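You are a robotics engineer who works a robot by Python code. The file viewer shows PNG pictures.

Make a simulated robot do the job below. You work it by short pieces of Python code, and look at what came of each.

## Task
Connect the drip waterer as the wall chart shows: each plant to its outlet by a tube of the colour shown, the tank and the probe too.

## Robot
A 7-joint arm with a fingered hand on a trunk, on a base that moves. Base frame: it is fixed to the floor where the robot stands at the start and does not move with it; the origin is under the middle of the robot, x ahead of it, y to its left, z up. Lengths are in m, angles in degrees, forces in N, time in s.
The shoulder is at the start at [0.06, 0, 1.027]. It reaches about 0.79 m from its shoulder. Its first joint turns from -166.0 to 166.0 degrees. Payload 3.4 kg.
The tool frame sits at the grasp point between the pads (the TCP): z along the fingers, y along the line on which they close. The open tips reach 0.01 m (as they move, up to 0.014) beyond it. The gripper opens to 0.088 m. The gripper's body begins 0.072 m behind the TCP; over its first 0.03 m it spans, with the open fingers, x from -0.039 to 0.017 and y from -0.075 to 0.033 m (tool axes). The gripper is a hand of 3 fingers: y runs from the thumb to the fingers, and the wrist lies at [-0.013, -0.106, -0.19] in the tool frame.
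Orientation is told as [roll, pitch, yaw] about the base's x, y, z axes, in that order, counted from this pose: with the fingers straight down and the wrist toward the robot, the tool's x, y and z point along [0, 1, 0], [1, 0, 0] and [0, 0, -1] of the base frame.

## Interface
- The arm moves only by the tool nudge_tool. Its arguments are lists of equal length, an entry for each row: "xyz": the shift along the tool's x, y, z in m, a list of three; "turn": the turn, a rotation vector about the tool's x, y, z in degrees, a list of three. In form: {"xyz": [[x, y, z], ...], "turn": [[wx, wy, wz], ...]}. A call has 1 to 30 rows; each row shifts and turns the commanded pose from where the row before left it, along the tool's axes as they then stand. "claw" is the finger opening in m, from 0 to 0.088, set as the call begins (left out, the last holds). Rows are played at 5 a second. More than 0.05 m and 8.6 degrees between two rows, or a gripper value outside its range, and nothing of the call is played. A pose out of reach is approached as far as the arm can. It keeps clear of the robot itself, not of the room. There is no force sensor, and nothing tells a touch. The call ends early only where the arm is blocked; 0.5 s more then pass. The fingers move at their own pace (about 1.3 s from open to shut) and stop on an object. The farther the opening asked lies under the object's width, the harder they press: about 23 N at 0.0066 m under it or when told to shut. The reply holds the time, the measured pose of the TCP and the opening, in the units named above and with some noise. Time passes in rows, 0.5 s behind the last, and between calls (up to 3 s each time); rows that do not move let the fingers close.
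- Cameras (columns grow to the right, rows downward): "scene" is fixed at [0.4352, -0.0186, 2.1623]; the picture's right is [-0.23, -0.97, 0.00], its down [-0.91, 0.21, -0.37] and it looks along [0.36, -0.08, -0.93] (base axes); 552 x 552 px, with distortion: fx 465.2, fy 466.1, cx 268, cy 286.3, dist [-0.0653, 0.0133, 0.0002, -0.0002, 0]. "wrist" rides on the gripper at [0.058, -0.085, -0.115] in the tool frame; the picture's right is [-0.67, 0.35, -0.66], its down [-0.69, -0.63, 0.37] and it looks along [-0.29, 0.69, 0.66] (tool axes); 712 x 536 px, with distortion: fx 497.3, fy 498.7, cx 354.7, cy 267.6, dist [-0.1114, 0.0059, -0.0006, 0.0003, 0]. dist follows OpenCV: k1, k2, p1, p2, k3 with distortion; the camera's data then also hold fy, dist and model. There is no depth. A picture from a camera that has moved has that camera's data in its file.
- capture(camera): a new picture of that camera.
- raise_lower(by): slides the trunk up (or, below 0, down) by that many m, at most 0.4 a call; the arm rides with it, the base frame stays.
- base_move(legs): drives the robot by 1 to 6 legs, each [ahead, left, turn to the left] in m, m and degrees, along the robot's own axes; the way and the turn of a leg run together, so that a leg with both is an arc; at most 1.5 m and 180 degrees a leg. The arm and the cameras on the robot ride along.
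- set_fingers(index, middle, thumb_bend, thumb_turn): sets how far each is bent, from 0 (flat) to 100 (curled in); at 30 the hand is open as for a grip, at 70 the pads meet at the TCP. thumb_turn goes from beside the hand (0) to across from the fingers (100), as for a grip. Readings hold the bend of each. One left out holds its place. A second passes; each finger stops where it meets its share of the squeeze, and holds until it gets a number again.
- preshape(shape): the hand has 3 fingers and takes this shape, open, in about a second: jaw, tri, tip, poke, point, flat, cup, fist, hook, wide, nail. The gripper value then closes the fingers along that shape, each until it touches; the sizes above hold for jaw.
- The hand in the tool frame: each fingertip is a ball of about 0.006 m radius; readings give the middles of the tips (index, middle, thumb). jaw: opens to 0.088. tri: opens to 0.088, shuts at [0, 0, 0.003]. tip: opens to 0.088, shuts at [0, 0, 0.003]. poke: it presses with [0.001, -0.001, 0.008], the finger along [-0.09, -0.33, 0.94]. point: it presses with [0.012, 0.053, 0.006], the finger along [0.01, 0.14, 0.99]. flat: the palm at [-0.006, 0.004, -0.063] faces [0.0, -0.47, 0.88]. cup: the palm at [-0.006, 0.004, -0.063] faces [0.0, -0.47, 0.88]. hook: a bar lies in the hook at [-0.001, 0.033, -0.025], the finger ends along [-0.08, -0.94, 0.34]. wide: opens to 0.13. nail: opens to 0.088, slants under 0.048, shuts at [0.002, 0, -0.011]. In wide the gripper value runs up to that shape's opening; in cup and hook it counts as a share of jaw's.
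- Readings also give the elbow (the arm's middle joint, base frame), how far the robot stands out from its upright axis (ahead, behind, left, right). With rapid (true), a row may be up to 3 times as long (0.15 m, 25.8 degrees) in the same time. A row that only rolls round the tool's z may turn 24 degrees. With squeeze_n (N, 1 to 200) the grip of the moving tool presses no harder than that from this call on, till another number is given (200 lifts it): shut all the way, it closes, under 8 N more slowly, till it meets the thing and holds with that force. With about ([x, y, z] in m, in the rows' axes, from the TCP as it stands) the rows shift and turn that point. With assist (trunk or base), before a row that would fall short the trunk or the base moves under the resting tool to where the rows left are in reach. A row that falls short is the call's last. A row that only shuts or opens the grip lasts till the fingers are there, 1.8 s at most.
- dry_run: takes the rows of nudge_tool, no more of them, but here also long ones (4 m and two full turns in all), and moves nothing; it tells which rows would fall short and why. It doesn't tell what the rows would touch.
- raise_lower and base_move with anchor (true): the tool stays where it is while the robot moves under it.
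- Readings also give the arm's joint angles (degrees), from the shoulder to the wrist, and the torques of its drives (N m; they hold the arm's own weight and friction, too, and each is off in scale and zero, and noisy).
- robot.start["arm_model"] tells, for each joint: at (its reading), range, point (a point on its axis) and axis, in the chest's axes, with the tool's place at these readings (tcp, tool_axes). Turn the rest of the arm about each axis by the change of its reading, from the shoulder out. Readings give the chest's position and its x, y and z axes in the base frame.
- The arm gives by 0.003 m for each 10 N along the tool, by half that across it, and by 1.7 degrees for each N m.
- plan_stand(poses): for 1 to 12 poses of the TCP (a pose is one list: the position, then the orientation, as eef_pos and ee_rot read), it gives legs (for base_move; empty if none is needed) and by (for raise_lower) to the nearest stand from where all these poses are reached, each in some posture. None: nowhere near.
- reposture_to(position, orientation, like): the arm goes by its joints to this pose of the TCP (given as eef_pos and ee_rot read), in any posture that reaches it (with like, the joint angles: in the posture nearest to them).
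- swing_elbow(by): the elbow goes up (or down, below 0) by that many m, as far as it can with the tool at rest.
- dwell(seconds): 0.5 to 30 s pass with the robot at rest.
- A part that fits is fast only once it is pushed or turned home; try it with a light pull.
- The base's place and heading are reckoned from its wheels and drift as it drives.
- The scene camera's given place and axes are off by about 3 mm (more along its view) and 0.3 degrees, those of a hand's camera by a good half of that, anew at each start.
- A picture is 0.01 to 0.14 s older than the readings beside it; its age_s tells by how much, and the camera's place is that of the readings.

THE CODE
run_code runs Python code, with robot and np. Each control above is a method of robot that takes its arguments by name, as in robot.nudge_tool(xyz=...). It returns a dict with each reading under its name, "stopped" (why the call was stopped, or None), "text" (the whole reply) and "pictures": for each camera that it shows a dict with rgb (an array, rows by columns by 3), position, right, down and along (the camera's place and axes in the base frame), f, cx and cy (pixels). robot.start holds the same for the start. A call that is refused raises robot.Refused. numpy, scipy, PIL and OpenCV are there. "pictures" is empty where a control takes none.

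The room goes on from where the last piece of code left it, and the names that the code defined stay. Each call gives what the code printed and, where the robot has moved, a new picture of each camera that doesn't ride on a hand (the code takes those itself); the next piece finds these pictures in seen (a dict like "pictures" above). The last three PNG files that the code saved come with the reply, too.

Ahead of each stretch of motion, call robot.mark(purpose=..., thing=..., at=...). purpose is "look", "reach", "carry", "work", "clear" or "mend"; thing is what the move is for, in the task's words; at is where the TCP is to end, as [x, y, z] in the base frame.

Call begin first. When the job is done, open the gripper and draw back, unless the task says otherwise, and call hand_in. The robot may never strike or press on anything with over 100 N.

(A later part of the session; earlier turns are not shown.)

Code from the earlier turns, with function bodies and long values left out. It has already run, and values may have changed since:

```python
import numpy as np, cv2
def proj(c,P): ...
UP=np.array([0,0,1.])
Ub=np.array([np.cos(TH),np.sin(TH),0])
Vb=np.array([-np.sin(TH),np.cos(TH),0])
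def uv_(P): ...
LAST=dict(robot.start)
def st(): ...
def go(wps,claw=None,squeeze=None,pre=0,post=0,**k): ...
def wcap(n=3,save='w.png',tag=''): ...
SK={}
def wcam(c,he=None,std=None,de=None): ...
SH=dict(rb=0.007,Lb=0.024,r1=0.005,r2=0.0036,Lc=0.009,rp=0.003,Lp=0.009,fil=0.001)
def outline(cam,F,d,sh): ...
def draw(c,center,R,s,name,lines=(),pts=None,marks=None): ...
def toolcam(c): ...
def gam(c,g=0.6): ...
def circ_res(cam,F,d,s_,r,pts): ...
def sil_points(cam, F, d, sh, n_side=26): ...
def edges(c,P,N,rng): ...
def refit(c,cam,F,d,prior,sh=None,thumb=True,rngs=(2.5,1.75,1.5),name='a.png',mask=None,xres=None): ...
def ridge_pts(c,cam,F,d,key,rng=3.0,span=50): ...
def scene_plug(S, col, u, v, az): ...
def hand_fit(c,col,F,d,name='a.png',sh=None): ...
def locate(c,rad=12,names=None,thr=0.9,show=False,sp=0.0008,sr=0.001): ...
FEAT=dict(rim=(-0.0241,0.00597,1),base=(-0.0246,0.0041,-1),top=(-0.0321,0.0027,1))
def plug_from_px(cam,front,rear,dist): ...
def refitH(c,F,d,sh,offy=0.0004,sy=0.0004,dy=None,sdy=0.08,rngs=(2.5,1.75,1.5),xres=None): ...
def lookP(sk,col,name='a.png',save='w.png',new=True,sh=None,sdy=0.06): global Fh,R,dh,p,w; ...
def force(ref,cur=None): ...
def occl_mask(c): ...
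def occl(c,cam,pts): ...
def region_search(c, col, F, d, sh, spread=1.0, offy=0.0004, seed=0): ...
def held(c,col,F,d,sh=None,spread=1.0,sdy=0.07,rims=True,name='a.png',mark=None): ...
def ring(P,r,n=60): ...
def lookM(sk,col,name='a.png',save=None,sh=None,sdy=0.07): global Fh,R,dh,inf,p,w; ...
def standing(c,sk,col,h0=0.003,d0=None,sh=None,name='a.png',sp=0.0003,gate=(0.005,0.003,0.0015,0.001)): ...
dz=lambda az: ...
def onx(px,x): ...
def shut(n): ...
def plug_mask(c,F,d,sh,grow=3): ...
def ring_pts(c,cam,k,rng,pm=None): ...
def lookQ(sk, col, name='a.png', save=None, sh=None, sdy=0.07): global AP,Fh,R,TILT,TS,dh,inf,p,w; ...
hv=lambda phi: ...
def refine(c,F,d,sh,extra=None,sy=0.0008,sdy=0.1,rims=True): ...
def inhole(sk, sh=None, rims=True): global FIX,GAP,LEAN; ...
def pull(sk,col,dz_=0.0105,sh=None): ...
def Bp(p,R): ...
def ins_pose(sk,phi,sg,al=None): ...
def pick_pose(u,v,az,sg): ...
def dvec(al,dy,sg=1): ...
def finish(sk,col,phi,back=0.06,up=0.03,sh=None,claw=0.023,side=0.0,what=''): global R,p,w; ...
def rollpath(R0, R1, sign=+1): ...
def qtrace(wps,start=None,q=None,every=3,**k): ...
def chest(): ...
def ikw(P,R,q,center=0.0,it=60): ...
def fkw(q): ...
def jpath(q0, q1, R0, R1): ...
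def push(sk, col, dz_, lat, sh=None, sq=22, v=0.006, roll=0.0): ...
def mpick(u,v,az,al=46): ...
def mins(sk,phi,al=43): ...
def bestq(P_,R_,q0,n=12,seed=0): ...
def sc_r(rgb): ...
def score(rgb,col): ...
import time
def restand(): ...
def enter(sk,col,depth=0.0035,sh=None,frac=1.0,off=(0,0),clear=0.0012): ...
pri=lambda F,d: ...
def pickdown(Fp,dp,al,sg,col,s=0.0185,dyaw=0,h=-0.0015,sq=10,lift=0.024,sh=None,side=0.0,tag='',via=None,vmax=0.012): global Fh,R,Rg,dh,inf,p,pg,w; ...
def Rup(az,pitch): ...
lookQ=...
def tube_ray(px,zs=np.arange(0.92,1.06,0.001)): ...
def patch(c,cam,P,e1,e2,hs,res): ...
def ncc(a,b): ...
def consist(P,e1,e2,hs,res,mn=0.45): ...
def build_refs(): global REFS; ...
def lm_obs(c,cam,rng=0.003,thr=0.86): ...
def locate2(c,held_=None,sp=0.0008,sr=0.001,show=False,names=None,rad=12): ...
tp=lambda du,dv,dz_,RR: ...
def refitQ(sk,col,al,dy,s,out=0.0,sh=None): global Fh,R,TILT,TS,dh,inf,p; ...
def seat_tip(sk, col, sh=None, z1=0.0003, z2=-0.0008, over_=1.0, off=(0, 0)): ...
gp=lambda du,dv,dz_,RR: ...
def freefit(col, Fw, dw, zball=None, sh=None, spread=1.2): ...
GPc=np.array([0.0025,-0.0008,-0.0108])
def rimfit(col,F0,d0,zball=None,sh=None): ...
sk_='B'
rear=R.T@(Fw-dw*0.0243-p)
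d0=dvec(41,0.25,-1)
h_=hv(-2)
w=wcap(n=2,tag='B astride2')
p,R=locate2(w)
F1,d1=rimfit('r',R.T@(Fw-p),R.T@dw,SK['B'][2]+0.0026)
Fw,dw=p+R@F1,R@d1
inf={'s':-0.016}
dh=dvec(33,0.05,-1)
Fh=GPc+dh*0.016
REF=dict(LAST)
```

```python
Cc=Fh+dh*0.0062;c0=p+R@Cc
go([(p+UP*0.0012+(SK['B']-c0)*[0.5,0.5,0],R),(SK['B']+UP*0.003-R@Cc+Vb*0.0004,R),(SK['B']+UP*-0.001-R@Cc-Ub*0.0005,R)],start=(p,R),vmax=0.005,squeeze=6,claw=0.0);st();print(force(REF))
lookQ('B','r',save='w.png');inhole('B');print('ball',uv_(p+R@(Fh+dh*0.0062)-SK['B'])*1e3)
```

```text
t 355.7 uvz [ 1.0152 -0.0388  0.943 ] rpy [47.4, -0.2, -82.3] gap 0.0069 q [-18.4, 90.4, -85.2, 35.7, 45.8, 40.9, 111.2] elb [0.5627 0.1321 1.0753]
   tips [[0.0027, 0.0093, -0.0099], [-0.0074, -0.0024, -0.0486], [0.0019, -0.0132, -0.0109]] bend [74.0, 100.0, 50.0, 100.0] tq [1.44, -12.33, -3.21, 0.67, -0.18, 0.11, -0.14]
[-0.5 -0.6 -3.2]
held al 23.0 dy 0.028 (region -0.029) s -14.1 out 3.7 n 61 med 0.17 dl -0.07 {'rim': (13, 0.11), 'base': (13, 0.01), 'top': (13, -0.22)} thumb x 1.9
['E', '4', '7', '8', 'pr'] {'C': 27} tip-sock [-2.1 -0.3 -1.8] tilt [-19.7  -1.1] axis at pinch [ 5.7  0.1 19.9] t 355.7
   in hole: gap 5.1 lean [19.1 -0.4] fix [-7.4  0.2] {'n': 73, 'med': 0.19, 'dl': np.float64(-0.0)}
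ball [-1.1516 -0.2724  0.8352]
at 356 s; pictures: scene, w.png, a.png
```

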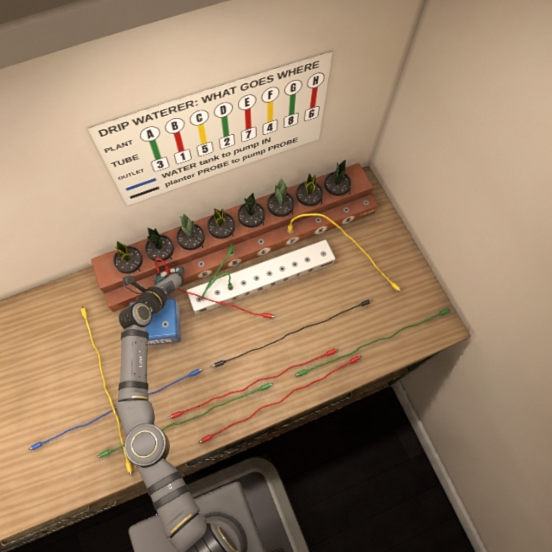

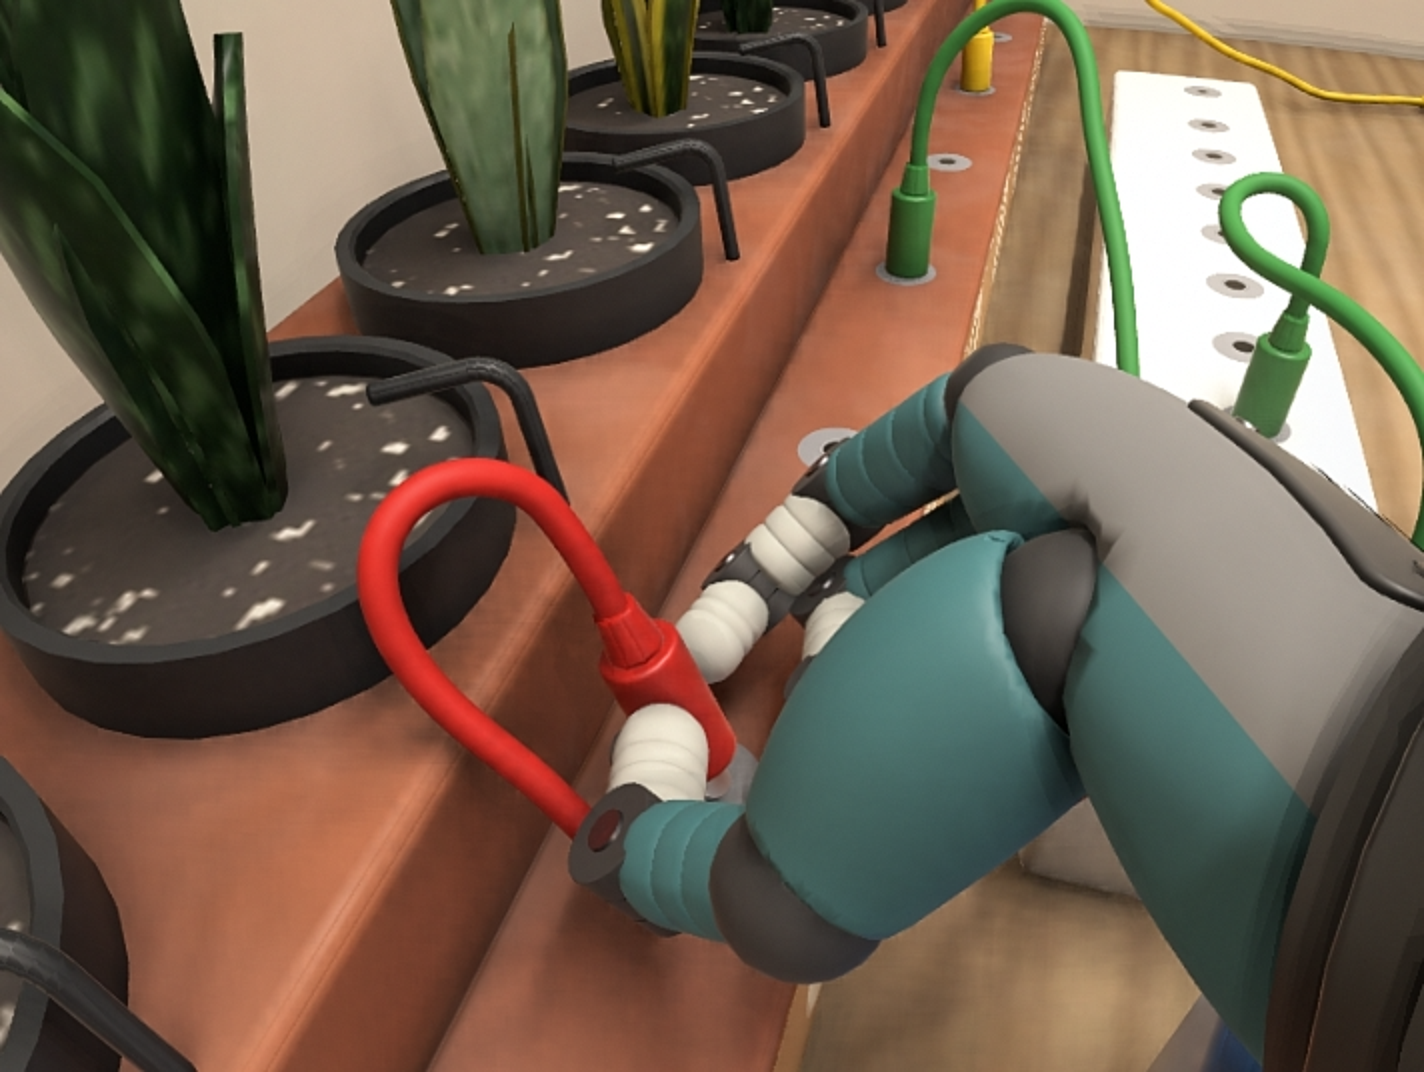

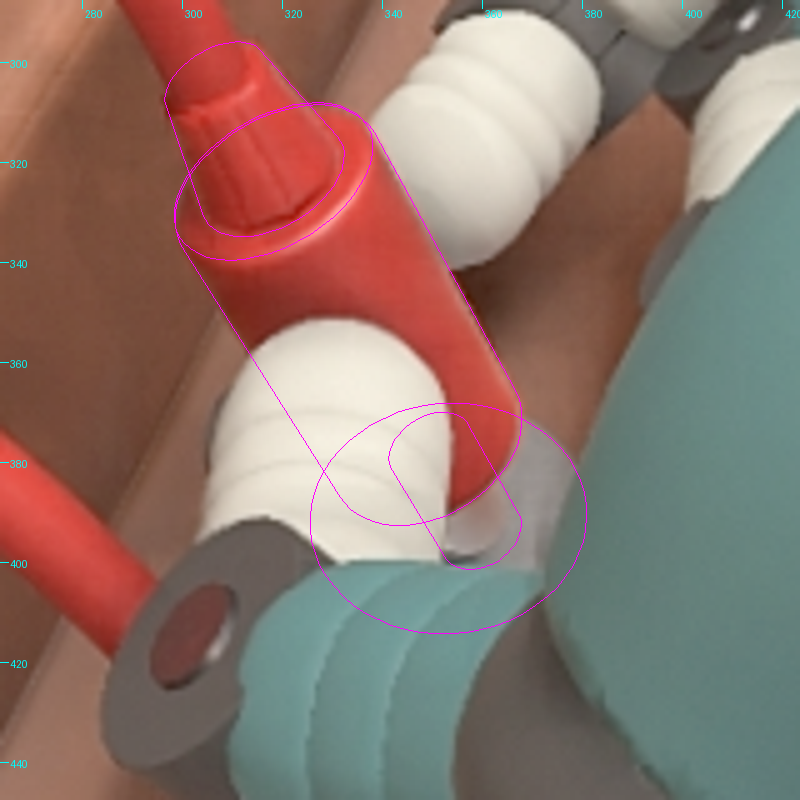

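```python
G=Fh+dh*inf['s'];lev=0.0062-inf['s']
tg=SK['B']+UP*(lev-0.0012)-Ub*0.0008+Vb*0.0003
go([(tg-R@G,R)],start=(p,R),vmax=0.004,squeeze=8,claw=0.0);st();print(force(REF))
dh=R.T@-UP;Fh=G-dh*inf['s']
lookQ('B','r');inhole('B')
```

```text
t 357.2 uvz [ 1.0082 -0.0391  0.9412] rpy [47.3, -0.2, -82.3] gap 0.0066 q [-21.5, 89.9, -83.9, 41.4, 46.4, 38.7, 108.9] elb [0.5616 0.1484 1.0797]
   tips [[0.0035, 0.0075, -0.0099], [-0.0074, -0.0024, -0.0486], [0.0015, -0.0126, -0.011]] bend [74.0, 100.0, 50.0, 100.0] tq [0.87, -13.23, -3.69, 0.22, -0.13, -0.06, -0.13]
[-0.9  0.4 -1.9]
held al 33.7 dy 0.013 (region 0.089) s -12.7 out 6.8 n 56 med 0.13 dl -0.04 {'rim': (13, -0.1), 'base': (13, -0.02), 'top': (13, 0.07)} thumb x 1.5
['E', '4', '7', '8', 'pr'] {'B': 9, 'C': 40} tip-sock [-0.8  0.3 -2.7] tilt [-9.  -0.6] axis at pinch [ 2.6  0.6 18.7] t 357.2
   in hole: gap 5.6 lean [8.9 0.6] fix [-3.3 -0.2] {'n': 59, 'med': 0.15, 'dl': np.float64(-0.02)}
at 357 s; pictures: scene, a.png
```

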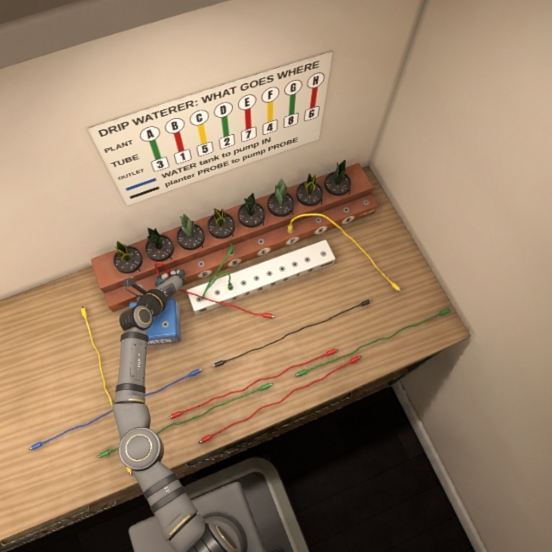

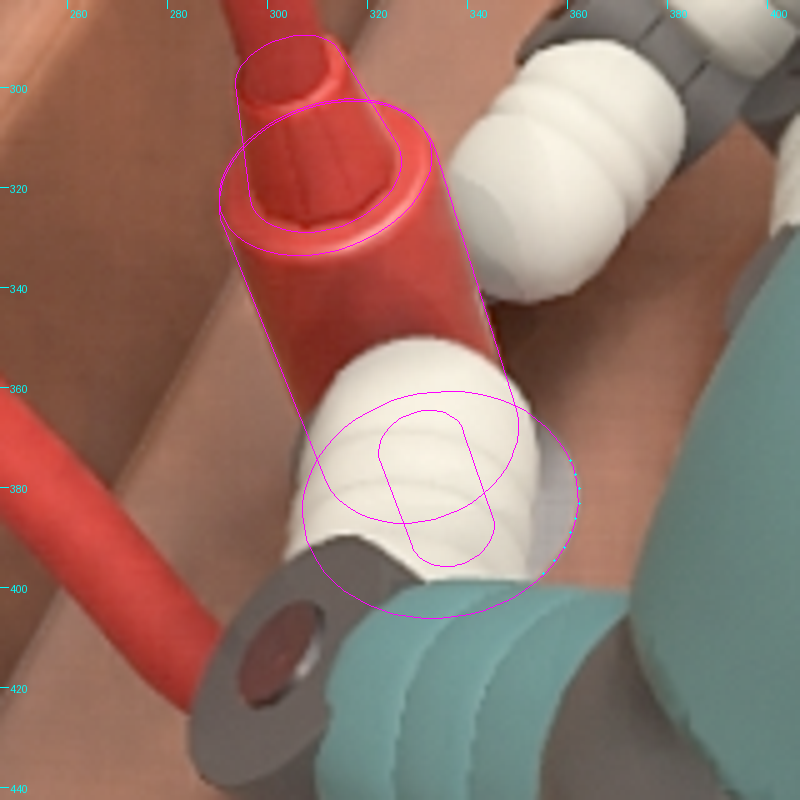

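```python
Fw,dw=p+R@Fh,R@dh;tgt=Fw-dw*0.0165
go([(tgt-Ub*0.001-R@GPc,R)],start=(p,R),vmax=0.004,claw=0.02,pre=2);st()
w=wcap(n=2,tag='B astride3');p,R=locate2(w)
def holefit(sk,col,Fw,dw,sh=None,spread=0.8):
    # a plug with its pin in the hole, between the open fingers
    sh=sh or SH;tc=toolcam(w);F1,d1=region_search(w,col,R.T@(Fw-p),R.T@dw,sh,spread)
    P=R.T@(SK[sk]-UP*0.001-p);up=R.T@UP;E2=R.T@np.c_[Ub,Vb]
    pri=lambda F,d:((F+d*(((P-F)@up)/(d@up))-P)@E2)/0.0005
    F1,d1,i1=refit(w,tc,F1,d1,pri,rngs=(3,2),sh=sh,name=None)
    for it in range(2):
        pts={k:ridge_pts(w,tc,F1,d1,k,2.5) for k in FEAT};pts={k:v[~occl(w,tc,v)] for k,v in pts.items() if len(v)>5};pts={k:v for k,v in pts.items() if len(v)>2}
        def xres(FF,dd):
            if not pts: return np.zeros(0)
            r=np.concatenate([circ_res(tc,FF,dd,FEAT[k][0],FEAT[k][1],pts[k])*2.4e3/0.5 for k in pts]);return 0.45*np.sign(r)*np.sqrt(2.25*np.log1p((r/1.5)**2))
        F1,d1,i1=refit(w,tc,F1,d1,pri,rngs=(1.75,),sh=sh,xres=xres)
    s_=(GPc-F1)@d1;e=F1+d1*s_-GPc;n=np.array([d1[2],0,-d1[0]]);n/=np.linalg.norm(n)
    print('al %.1f dy %.2f s %.1f out %.1f y %.1f'%(np.degrees(np.arctan2(d1[2],-d1[0])),d1[1],s_*1e3,e@n*1e3,e[1]*1e3),'gap %.1f'%((p+R@F1-SK[sk])[2]*1e3),'lean',(-np.degrees(uv_(R@d1)[:2])).round(1),i1['n'],i1['med'])
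    return p+R@F1,R@d1
Fw,dw=holefit('B','r',Fw,dw)
```

```text
t 359.3 uvz [ 1.015  -0.0389  0.943 ] rpy [47.3, -0.2, -82.3] gap 0.0204 q [-18.5, 90.4, -85.0, 35.7, 45.5, 41.0, 111.3] elb [0.5626 0.1302 1.079 ]
   tips [[0.002, 0.0161, -0.0101], [-0.007, -0.0023, -0.0398], [0.0021, -0.0169, -0.011]] bend [71.0, 93.0, 50.0, 100.0] tq [1.44, -14.1, -4.48, -0.17, -0.29, -0.37, 0.02]
al 20.6 dy 0.13 s -13.2 out 7.3 y -2.0 gap 6.4 lean [21.6  6.8] 56 0.17
at 359 s; pictures: scene, w.png, a.png
```

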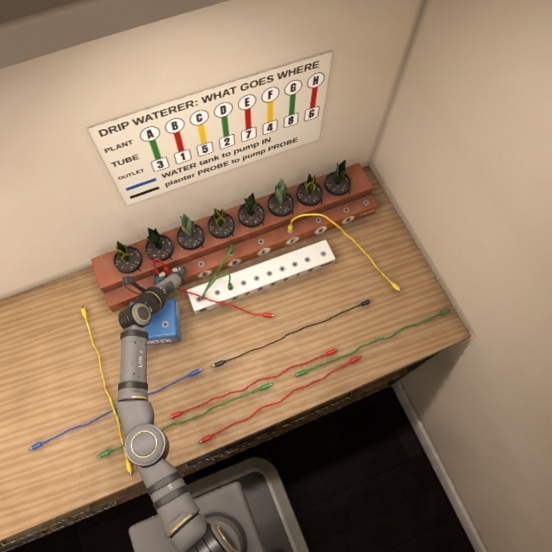

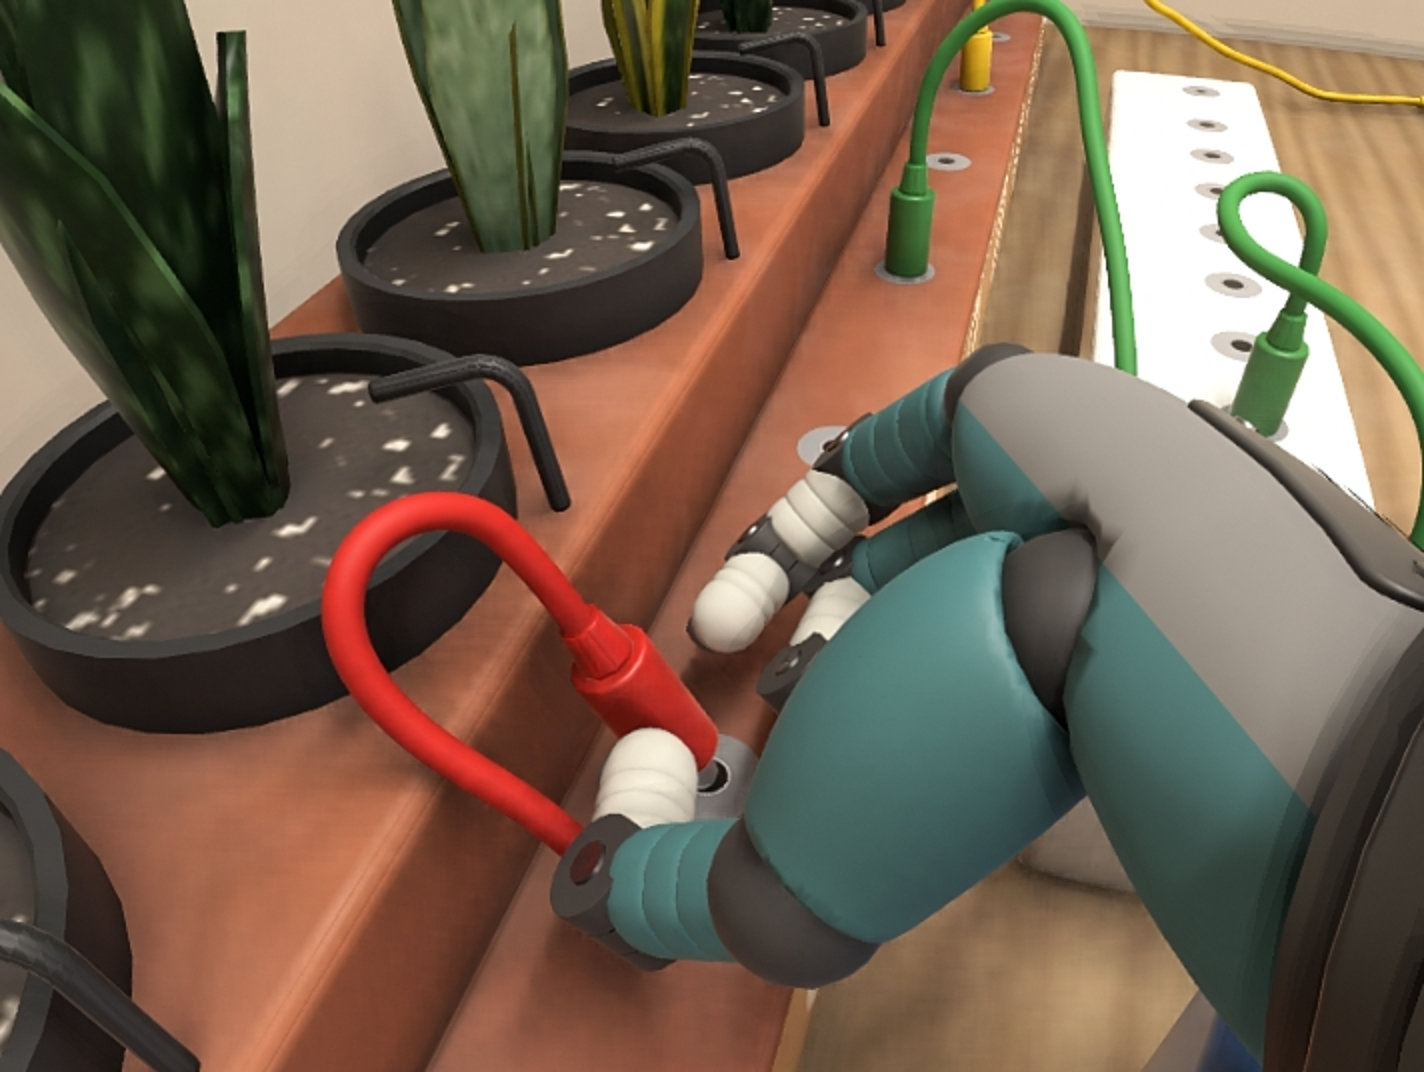

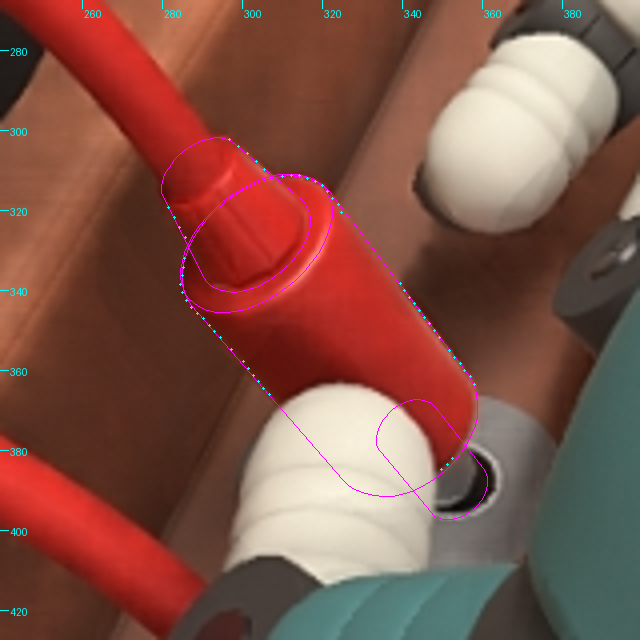

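```python
tgt=Fw-dw*0.0175
go([(tgt-R@GPc,R)],start=(p,R),vmax=0.004);st()
w=wcap(n=2,tag='B astride4',save=None);p,R=locate2(w)
Fw,dw=holefit('B','r',Fw,dw)
```

```text
t 360.9 uvz [ 1.0222 -0.0363  0.943 ] rpy [47.3, -0.3, -82.3] gap 0.0207 q [-12.3, 91.3, -87.2, 23.8, 43.8, 45.4, 116.5] elb [0.5685 0.1053 1.0752]
   tips [[0.002, 0.0161, -0.0101], [-0.007, -0.0023, -0.0398], [0.0012, -0.0162, -0.0118]] bend [71.0, 93.0, 50.0, 100.0] tq [0.68, -15.23, -3.27, -0.2, -0.28, -0.67, 0.0]
al 26.7 dy 0.11 s -17.9 out -3.0 y 0.8 gap 6.2 lean [15.8  5.7] 51 0.33
at 361 s; pictures: scene, a.png
```

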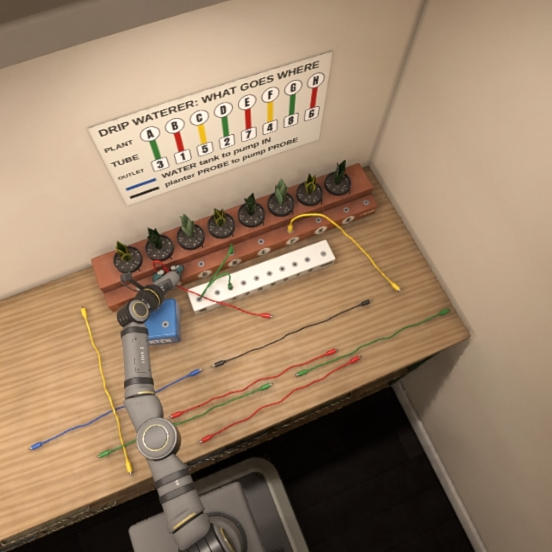

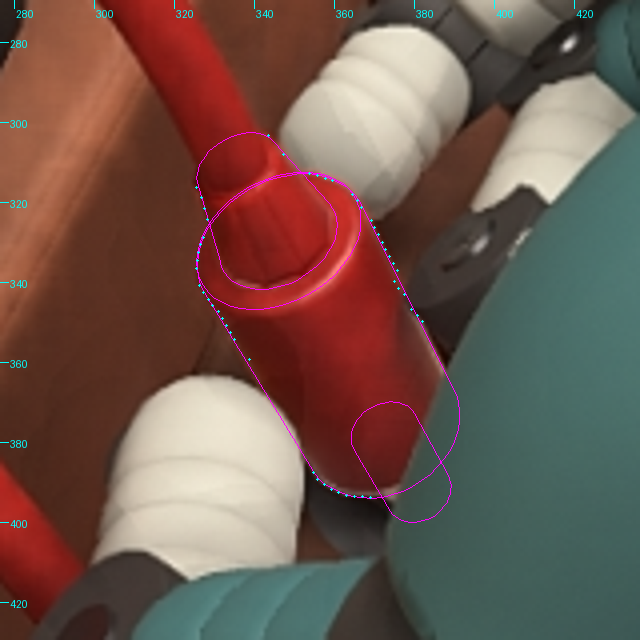

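```python
go([(p-h_*0.0010,R)],start=(p,R),vmax=0.004,nmin=1)
shut(9);st()
inf={'s':-0.0175};dh=dvec(24,0.03,-1);Fh=GPc+dh*0.0175
lookQ('B','r');inhole('B');REF=dict(LAST)
```

```text
t 363.1 uvz [ 1.0222 -0.0365  0.9435] rpy [47.3, -0.3, -82.4] gap 0.0024 q [-12.4, 91.2, -87.2, 24.0, 43.8, 45.4, 116.4] elb [0.5693 0.1061 1.0702]
   tips [[0.0038, 0.0033, -0.0123], [-0.0064, -0.0029, -0.0455], [0.0026, -0.0099, -0.012]] bend [77.0, 98.0, 50.0, 100.0] tq [1.31, -14.91, -3.43, 0.45, -0.38, -0.3, -0.03]
held al 26.8 dy 0.189 (region 0.031) s -17.2 out -9.0 n 30 med 0.13 dl 0.02 {'rim': (11, -0.01), 'base': (13, -0.02), 'top': (7, 0.06)} thumb x 2.6
['4', '7', '8', 'pr'] {'C': 14} tip-sock [-6.8  0.2  2.2] tilt [-15.9 -10.6] axis at pinch [ 0.4  5.  26.9] t 363.1
   in hole: gap 10.6 lean [ 4.2 10.5] fix [-2.3 -5.7] {'n': 13, 'med': 0.36, 'dl': np.float64(-0.02)}
at 363 s; pictures: scene, a.png
```

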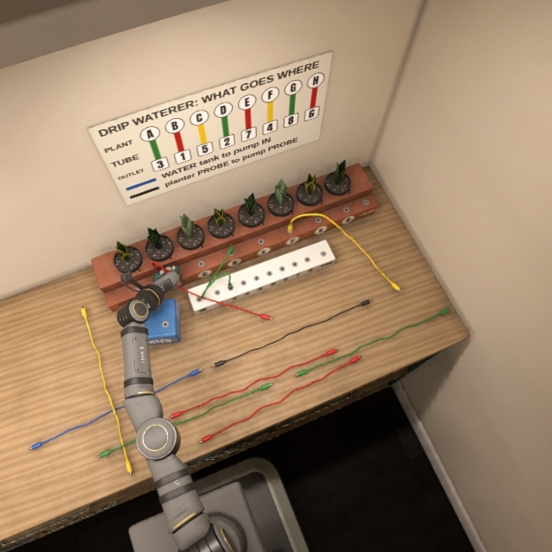

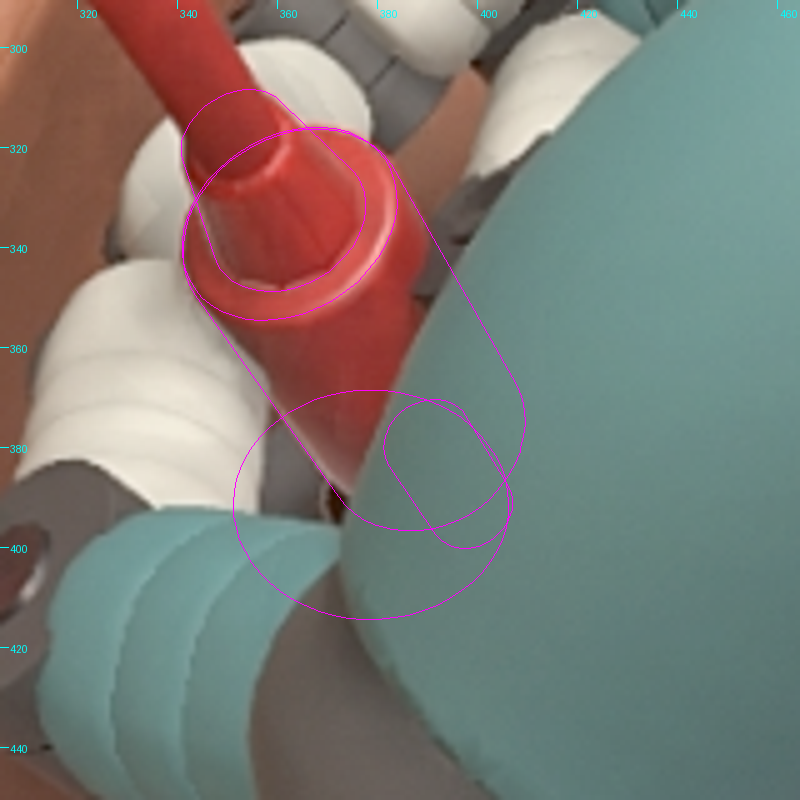

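```python
Fw,dw=p+R@Fh,R@dh
go([(p-h_*0.0065+Vb*0.001,R)],start=(p,R),vmax=0.004,claw=0.02,pre=1);st()
w=wcap(n=2,tag='B astride5');p,R=locate2(w)
dw2=dw-h_*0.15;dw2/=np.linalg.norm(dw2);ball=Fw+dw*0.0062
Fw,dw,i1=freefit('r',ball-dw2*0.0062,dw2,SK['B'][2]+0.0026,spread=1.3)
F1,d1=rimfit('r',R.T@(Fw-p),R.T@dw,SK['B'][2]+0.0026);Fw,dw=p+R@F1,R@d1
```

```text
t 366.0 uvz [ 1.0164 -0.0351  0.9424] rpy [47.3, -0.3, -82.4] gap 0.0211 q [-17.7, 90.5, -85.3, 33.7, 44.9, 42.0, 112.5] elb [0.5638 0.1317 1.077 ]
   tips [[0.0018, 0.0156, -0.0106], [-0.0079, -0.0039, -0.0388], [0.0017, -0.0166, -0.0121]] bend [71.0, 93.0, 50.0, 100.0] tq [1.81, -14.55, -4.5, -0.14, -0.38, -0.32, 0.02]
al 10.1 dy 0.12 s -14.7 out 5.2 y -3.1 ball [-3.1  4.3  1.8] d [-0.54 -0.1  -0.84] 76 0.13 [0.21 0.29 0.37 0.22 0.42]
at 366 s; pictures: scene, w.png, a.png
```

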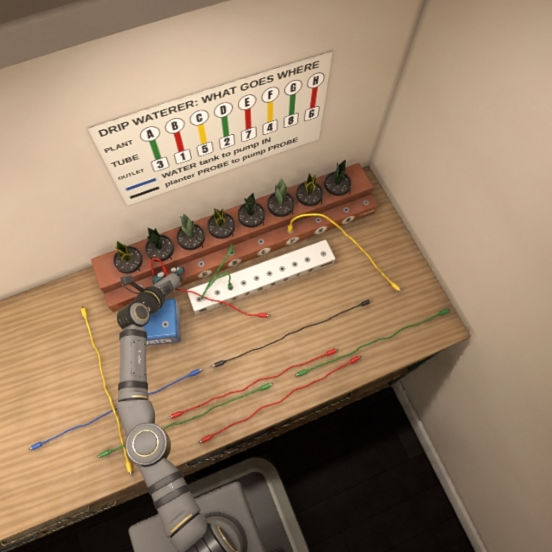

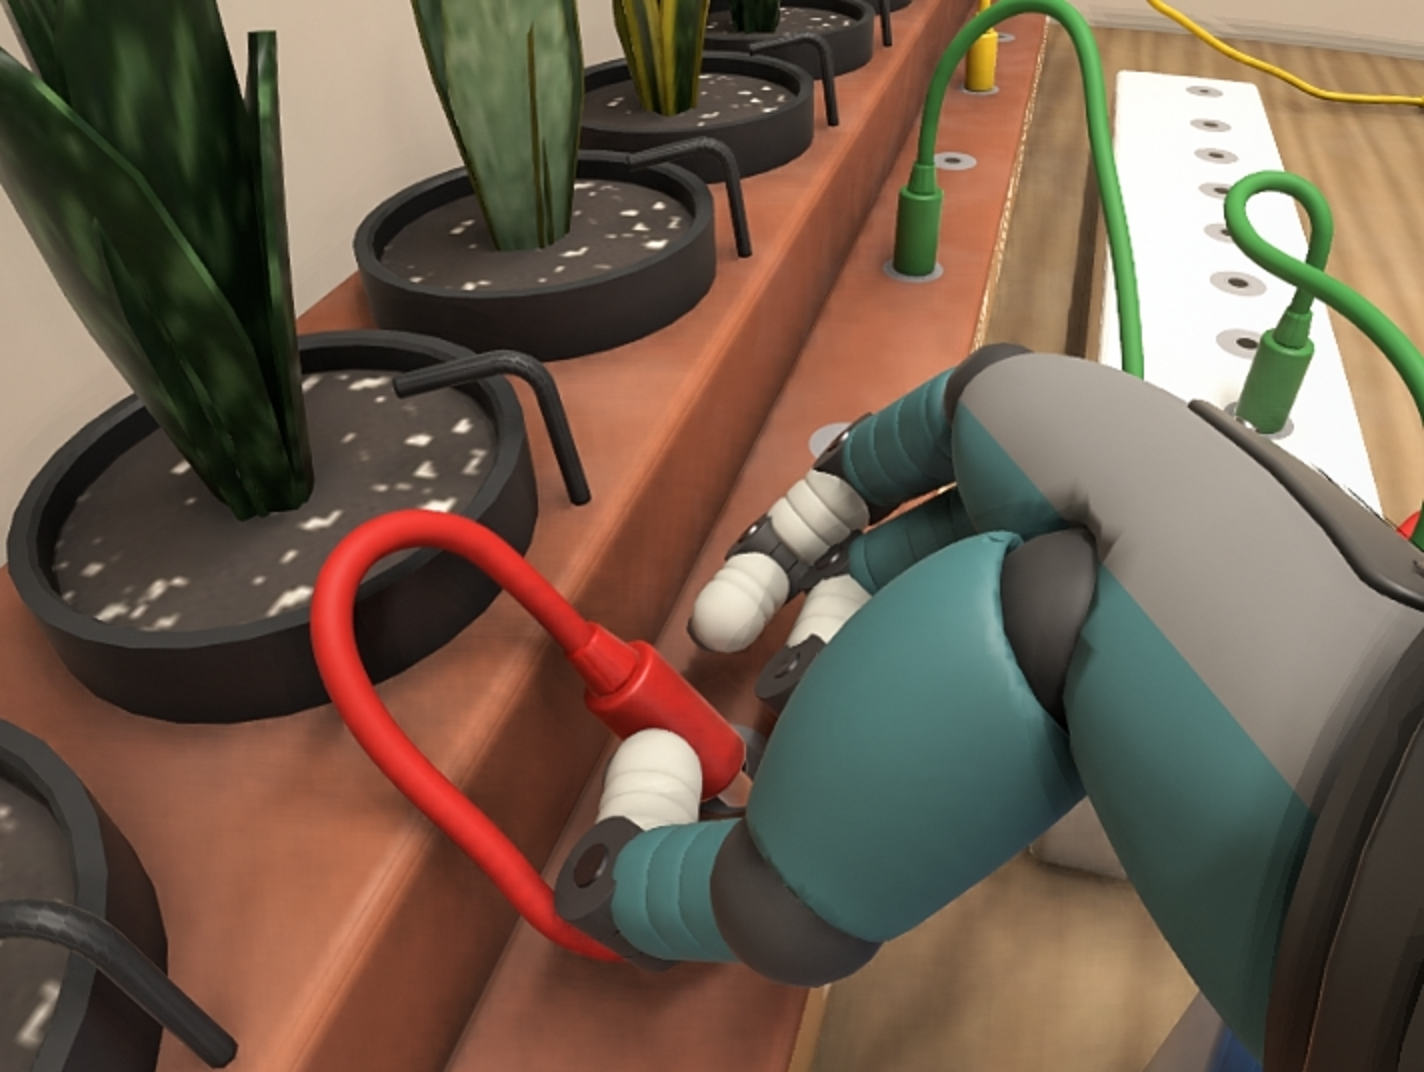

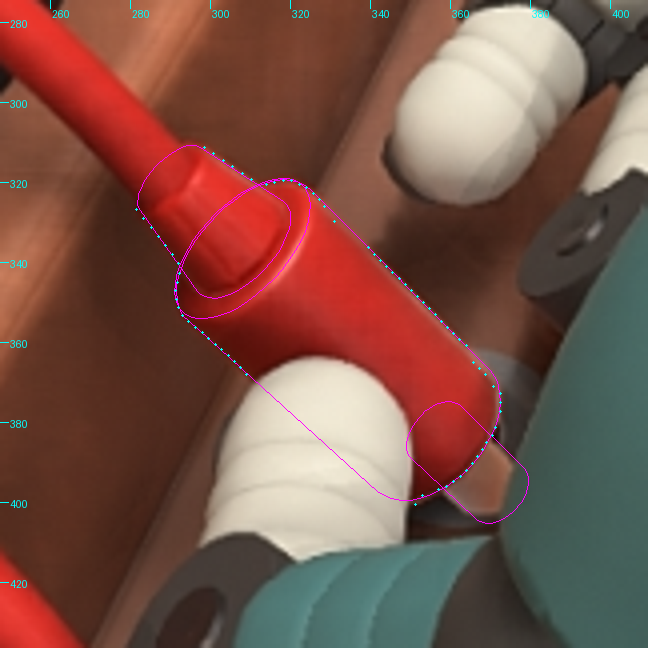

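```python
n_=R@np.array([d1[2],0,-d1[0]]);tgt=Fw-dw*0.0165-n_*0.0012
go([(tgt-R@GPc,R)],start=(p,R),vmax=0.003,post=1);st()
w=wcap(n=2,tag='B astride6',save=None);p,R=locate2(w)
Fw,dw,i1=freefit('r',Fw,dw,SK['B'][2]+0.0026,spread=0.6)
F1,d1=rimfit('r',R.T@(Fw-p),R.T@dw,SK['B'][2]+0.0026);Fw,dw=p+R@F1,R@d1
```

```text
t 367.4 uvz [ 1.0191 -0.0314  0.9427] rpy [47.3, -0.3, -82.3] gap 0.0199 q [-15.5, 91.0, -86.3, 29.0, 44.2, 43.8, 114.8] elb [0.5659 0.1183 1.0746]
   tips [[0.0018, 0.0156, -0.0106], [-0.0079, -0.0039, -0.0388], [0.0022, -0.0165, -0.0109]] bend [71.0, 93.0, 50.0, 100.0] tq [1.11, -14.77, -3.7, -0.43, -0.31, -0.53, 0.01]
al 16.0 dy 0.09 s -15.9 out -0.8 y -1.2 ball [-3.7  6.   2.5] d [-0.45 -0.08 -0.89] 63 0.12 [0.22 0.3  0.36 0.22 0.47]
at 367 s; pictures: scene, a.png
```

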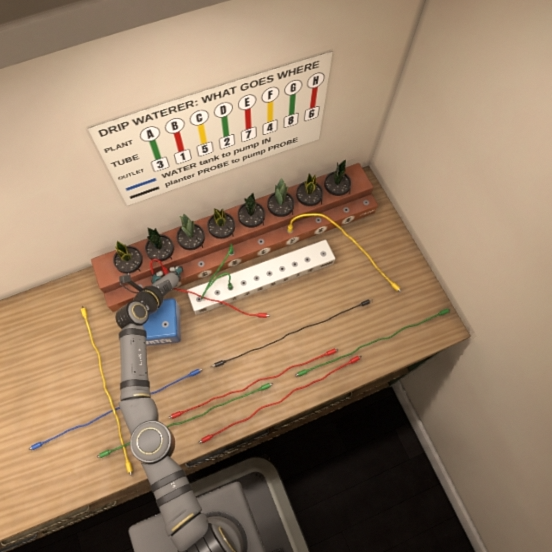

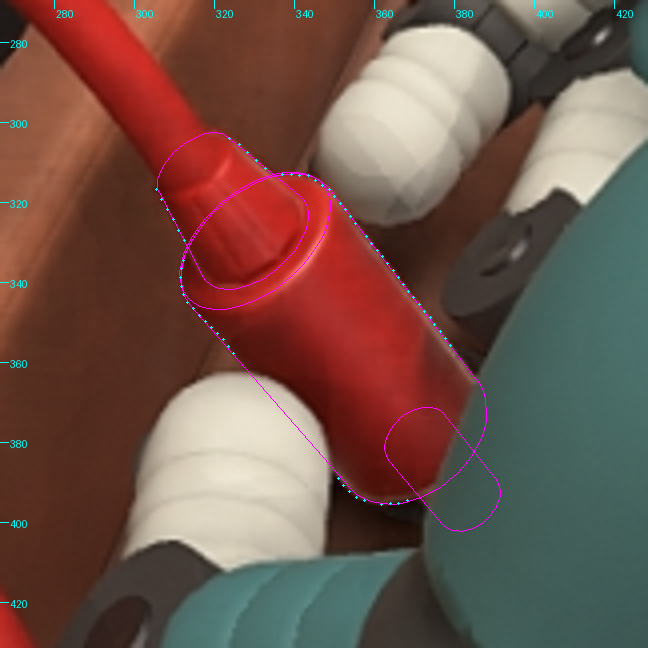

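```python
go([(p-h_*0.0008,R)],start=(p,R),vmax=0.003,nmin=1,claw=0.0145,post=1);st()
w=wcap(n=2,tag='B astride7',save=None);p,R=locate2(w)
Fw,dw,i1=freefit('r',Fw,dw,SK['B'][2]+0.0026,spread=0.6)
F1,d1=rimfit('r',R.T@(Fw-p),R.T@dw,SK['B'][2]+0.0026);Fw,dw=p+R@F1,R@d1
```

```text
t 369.0 uvz [ 1.0192 -0.0316  0.9428] rpy [47.3, -0.2, -82.4] gap 0.0141 q [-15.4, 91.0, -86.3, 28.9, 44.2, 43.8, 114.9] elb [0.5659 0.1183 1.0746]
   tips [[0.0018, 0.013, -0.0094], [-0.0067, -0.0036, -0.0396], [0.0012, -0.0139, -0.011]] bend [72.0, 93.0, 50.0, 100.0] tq [0.97, -14.79, -3.58, -0.06, -0.3, -0.44, -0.04]
al 10.1 dy 0.13 s -14.9 out 3.5 y -0.0 ball [-1.5  4.1  2.5] d [-0.54 -0.11 -0.84] 66 0.15 [0.21 0.31 0.38 0.2  0.48]
at 369 s; pictures: scene, a.png
```

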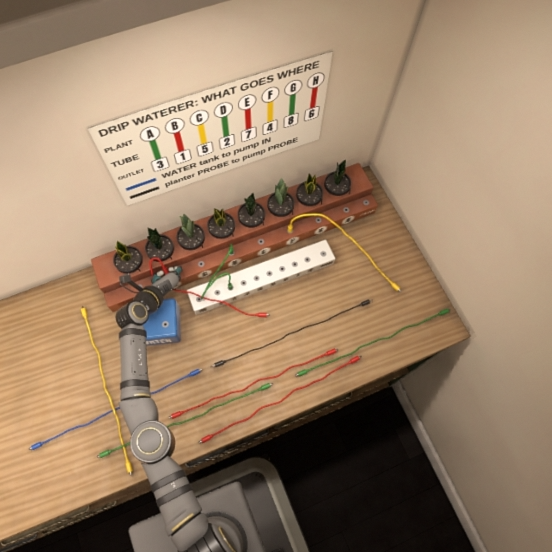

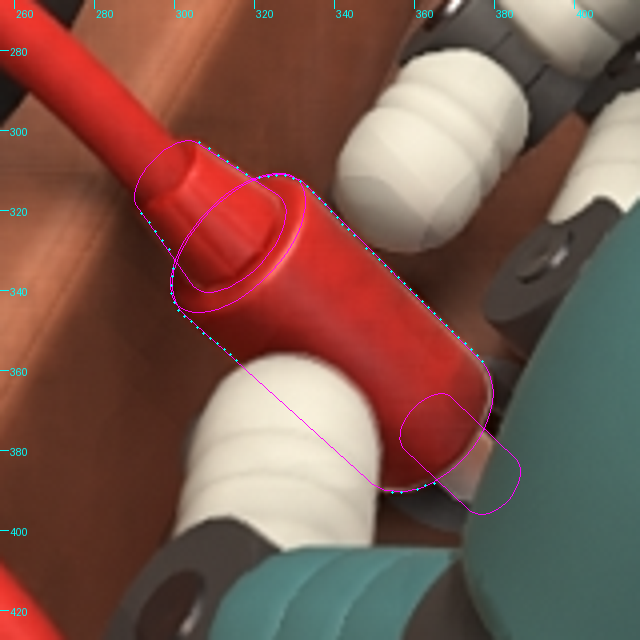

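```python
go([(p+h_*0.0028,R)],start=(p,R),vmax=0.003,nmin=1,post=1);st()
w=wcap(n=2,tag='B astride8',save=None);p,R=locate2(w)
Fw,dw,i1=freefit('r',Fw,dw,SK['B'][2]+0.0026,spread=0.6)
F1,d1=rimfit('r',R.T@(Fw-p),R.T@dw,SK['B'][2]+0.0026);Fw,dw=p+R@F1,R@d1
```

```text
t 370.3 uvz [ 1.023  -0.0313  0.9433] rpy [47.3, -0.3, -82.3] gap 0.015 q [-13.7, 91.2, -86.9, 25.5, 43.7, 45.0, 116.3] elb [0.5683 0.1128 1.0755]
   tips [[0.0018, 0.013, -0.0094], [-0.0067, -0.0036, -0.0396], [0.0015, -0.0141, -0.0123]] bend [72.0, 93.0, 50.0, 100.0] tq [1.29, -14.95, -3.34, -0.38, -0.31, -0.47, 0.01]
al 11.5 dy 0.13 s -15.8 out 1.2 y -0.5 ball [-1.2  4.8  2.7] d [-0.52 -0.11 -0.85] 53 0.13 [0.25 0.34 0.41 0.2  0.52]
at 371 s; pictures: scene, a.png
```

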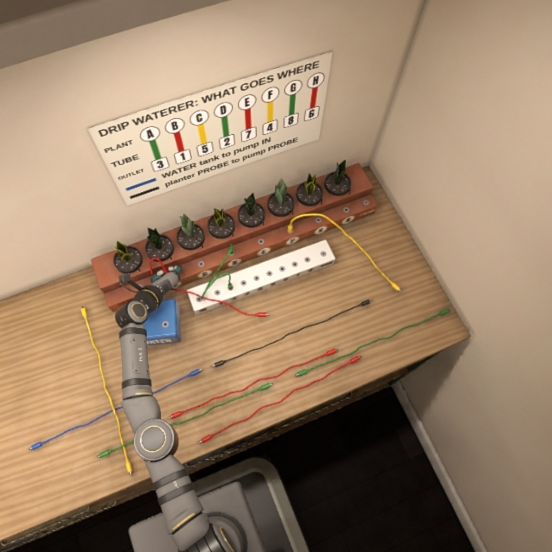

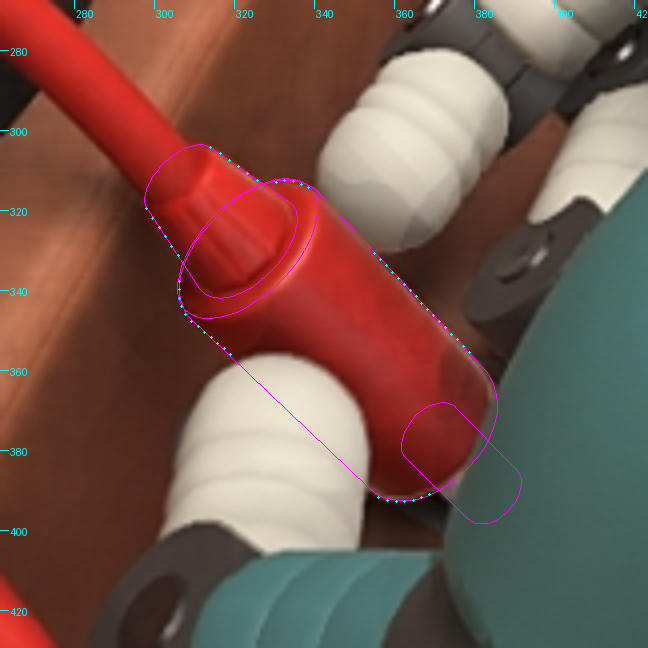

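```python
shut(12);st()
inf={'s':-0.0158};dh=dvec(12,0.05,-1);Fh=GPc+dh*0.0158+0.0012*np.array([dh[2],0,-dh[0]])
lookQ('B','r');REF=dict(LAST);print('ball',uv_(p+R@(Fh+dh*0.0062)-SK['B'])*1e3)
```

```text
t 371.9 uvz [ 1.0229 -0.0313  0.9434] rpy [47.3, -0.3, -82.5] gap 0.0076 q [-13.7, 91.2, -86.9, 25.6, 43.7, 45.0, 116.3] elb [0.5683 0.1128 1.0755]
   tips [[0.0028, 0.0089, -0.01], [-0.0067, -0.0044, -0.0453], [0.002, -0.0117, -0.0126]] bend [74.0, 97.0, 50.0, 100.0] tq [1.18, -15.03, -3.57, 0.31, -0.33, -0.48, 0.0]
held al 6.5 dy 0.056 (region 0.068) s -13.8 out 2.2 n 47 med 0.15 dl -0.10 {'rim': (9, -0.01)} thumb x 2.0
['4', '7', '8', 'pr'] {'C': 15, '1': 6} tip-sock [-3.1  6.   2.7] tilt [-36.3  -2.2] axis at pinch [10.4  6.9 21.1] t 371.9
ball [-1.433   6.1008  4.9672]
at 372 s; pictures: scene, a.png
```

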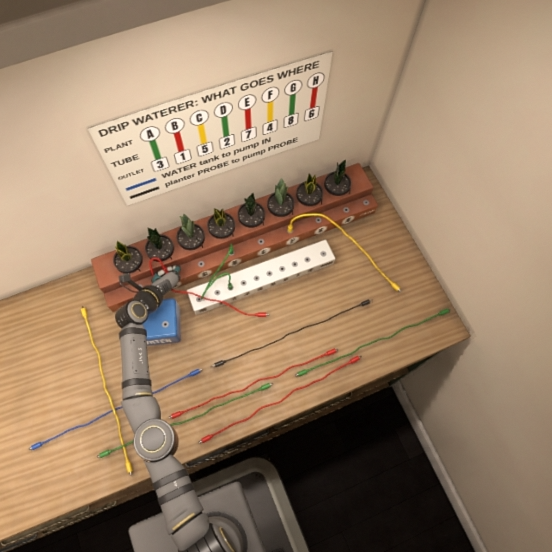

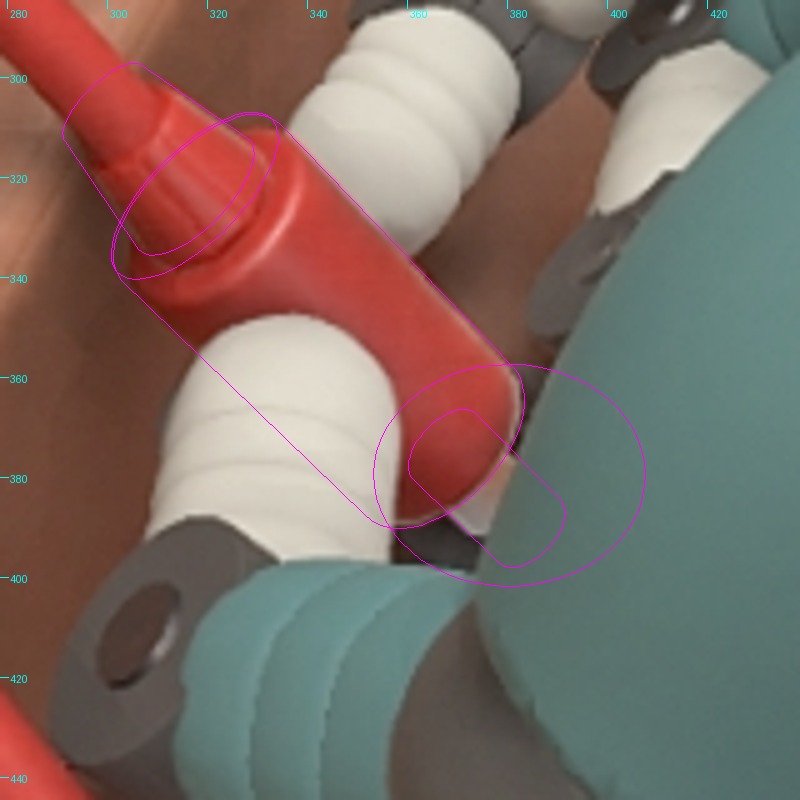

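```python
def fitscore(c,F,d,sh):
    tc=toolcam(c);P,N=sil_points(tc,F,d,sh);E_,b,ok=edges(c,P,N,1.5);vis=~occl(c,tc,P)
    e=np.abs(((E_-P)*N).sum(1)+0.25);sc=(ok*vis*np.exp(-0.5*(e/0.6)**2)*np.minimum(b/10,1)).sum()-0.3*vis.sum()
    if d[0]<0:
        for k in FEAT:
            v=ridge_pts(c,tc,F,d,k,1.5)
            if len(v)>3:
                v=v[~occl(c,tc,v)]
                if len(v)>2: sc+=0.8*np.exp(-0.5*(circ_res(tc,F,d,FEAT[k][0],FEAT[k][1],v)*2.4e3/0.7)**2).sum()
    return sc
def heldM(c,col,F,d,sh=None,sdy=0.09,wide=False):
    sh=sh or SH;mid=(c['tips'][0]+c['tips'][2])/2;cands=[]
    starts=[region_search(c,col,F,d,sh,0.7)]
    if wide:
        s0=(mid-F)@d
        for al in (15,30,45):
            d0=dvec(al,d[1]*0.5,-1);starts.append(region_search(c,col,mid-d0*s0,d0,sh,0.8))
    starts.append((F,d));base=list(starts[:1])
    for F0,d0 in base:
        for dy,ds in ((0.09,0.0012),(-0.09,0),(0,0.002),(0.09,0)):
            s0=(mid-F0)@d0;Q=F0+d0*s0;d2=d0+[0,dy,0];d2/=np.linalg.norm(d2);starts.append((Q-d2*(s0-ds),d2))
    for F0,d0 in starts:
        try:
            F2,d2,i2=refitH(c,F0,d0,sh,dy=d[1],sdy=sdy,rngs=(2.5,));F2,d2,i2=refine(c,F2,d2,sh,sy=0.0005,sdy=sdy*1.5);cands.append((fitscore(c,F2,d2,sh),F2,d2,i2))
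        except Exception as e: pass
    cands.sort(key=lambda a:-a[0]);sc,F2,d2,i2=cands[0]
    s_=(mid-F2)@d2;i2['s']=s_;i2['e']=(F2+d2*s_-mid)@np.array([d2[2],0,-d2[0]]);i2['sc']=sc
    print('held al %.1f dy %.3f s %.1f out %.1f n %d med %.2f'%(np.degrees(np.arctan2(d2[2],-d2[0])),d2[1],s_*1e3,i2['e']*1e3,i2['n'],i2['med']),'scores',[int(a[0]) for a in cands],'x idx %.1f thumb %.1f'%(c['tips'][0][0]*1e3,c['tips'][2][0]*1e3))
    return F2,d2,i2
def lookQ(sk,col,name='a.png',save=None,sh=None,sdy=0.09,wide=False,new=True):
    global w,p,R,Fh,dh,inf,TS,TILT,AP,BALL
    sh=sh or SH
    if new: w=wcap(n=2,tag=sk+' Q',save=save)
    Fh,dh,inf=heldM(w,col,Fh,dh,sh,sdy,wide)
    p,R=locate2(w,(Fh,dh,sh));cam=wcam(w,de=w['de']);tc=toolcam(w)
    if name: draw(gam(w,0.7),proj(tc,Fh-dh*0.006),70,5,name,list(outline(tc,Fh,dh,sh))+[proj(cam,ring(SK[sk],0.009))],w['rings'].get(sk))
    TS=uv_(p+R@(Fh+dh*sh['Lp'])-SK[sk]);TILT=np.degrees(np.arcsin(uv_(R@dh)[:2]));AP=uv_(p+R@(Fh+dh*inf['s'])-SK[sk]);BALL=uv_(p+R@(Fh+dh*(sh['Lp']-sh['rp']))-SK[sk])
    print('   sd',np.round(w['sd']*1e3,1),'tip-sock',np.round(TS*1e3,1),'ball',np.round(BALL*1e3,1),'tilt',np.round(TILT,1),'axis at pinch',np.round(AP*1e3,1),'t',LAST['clock'])
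t0=time.time();lookQ('B','r',new=False);print(time.time()-t0)
```

```text
held al 12.8 dy 0.145 s -15.2 out 2.4 n 60 med 0.21 scores [55, 35, 32, 28, 27, 26] x idx 2.8 thumb 2.0
   sd [0.3 0.2 0.3] tip-sock [-1.3  3.5  0.4] ball [0.1 3.8 2.8] tilt [-29.8  -7.5] axis at pinch [10.8  6.7 21.2] t 371.9
6.480334043502808
at 372 s; pictures: a.png
```

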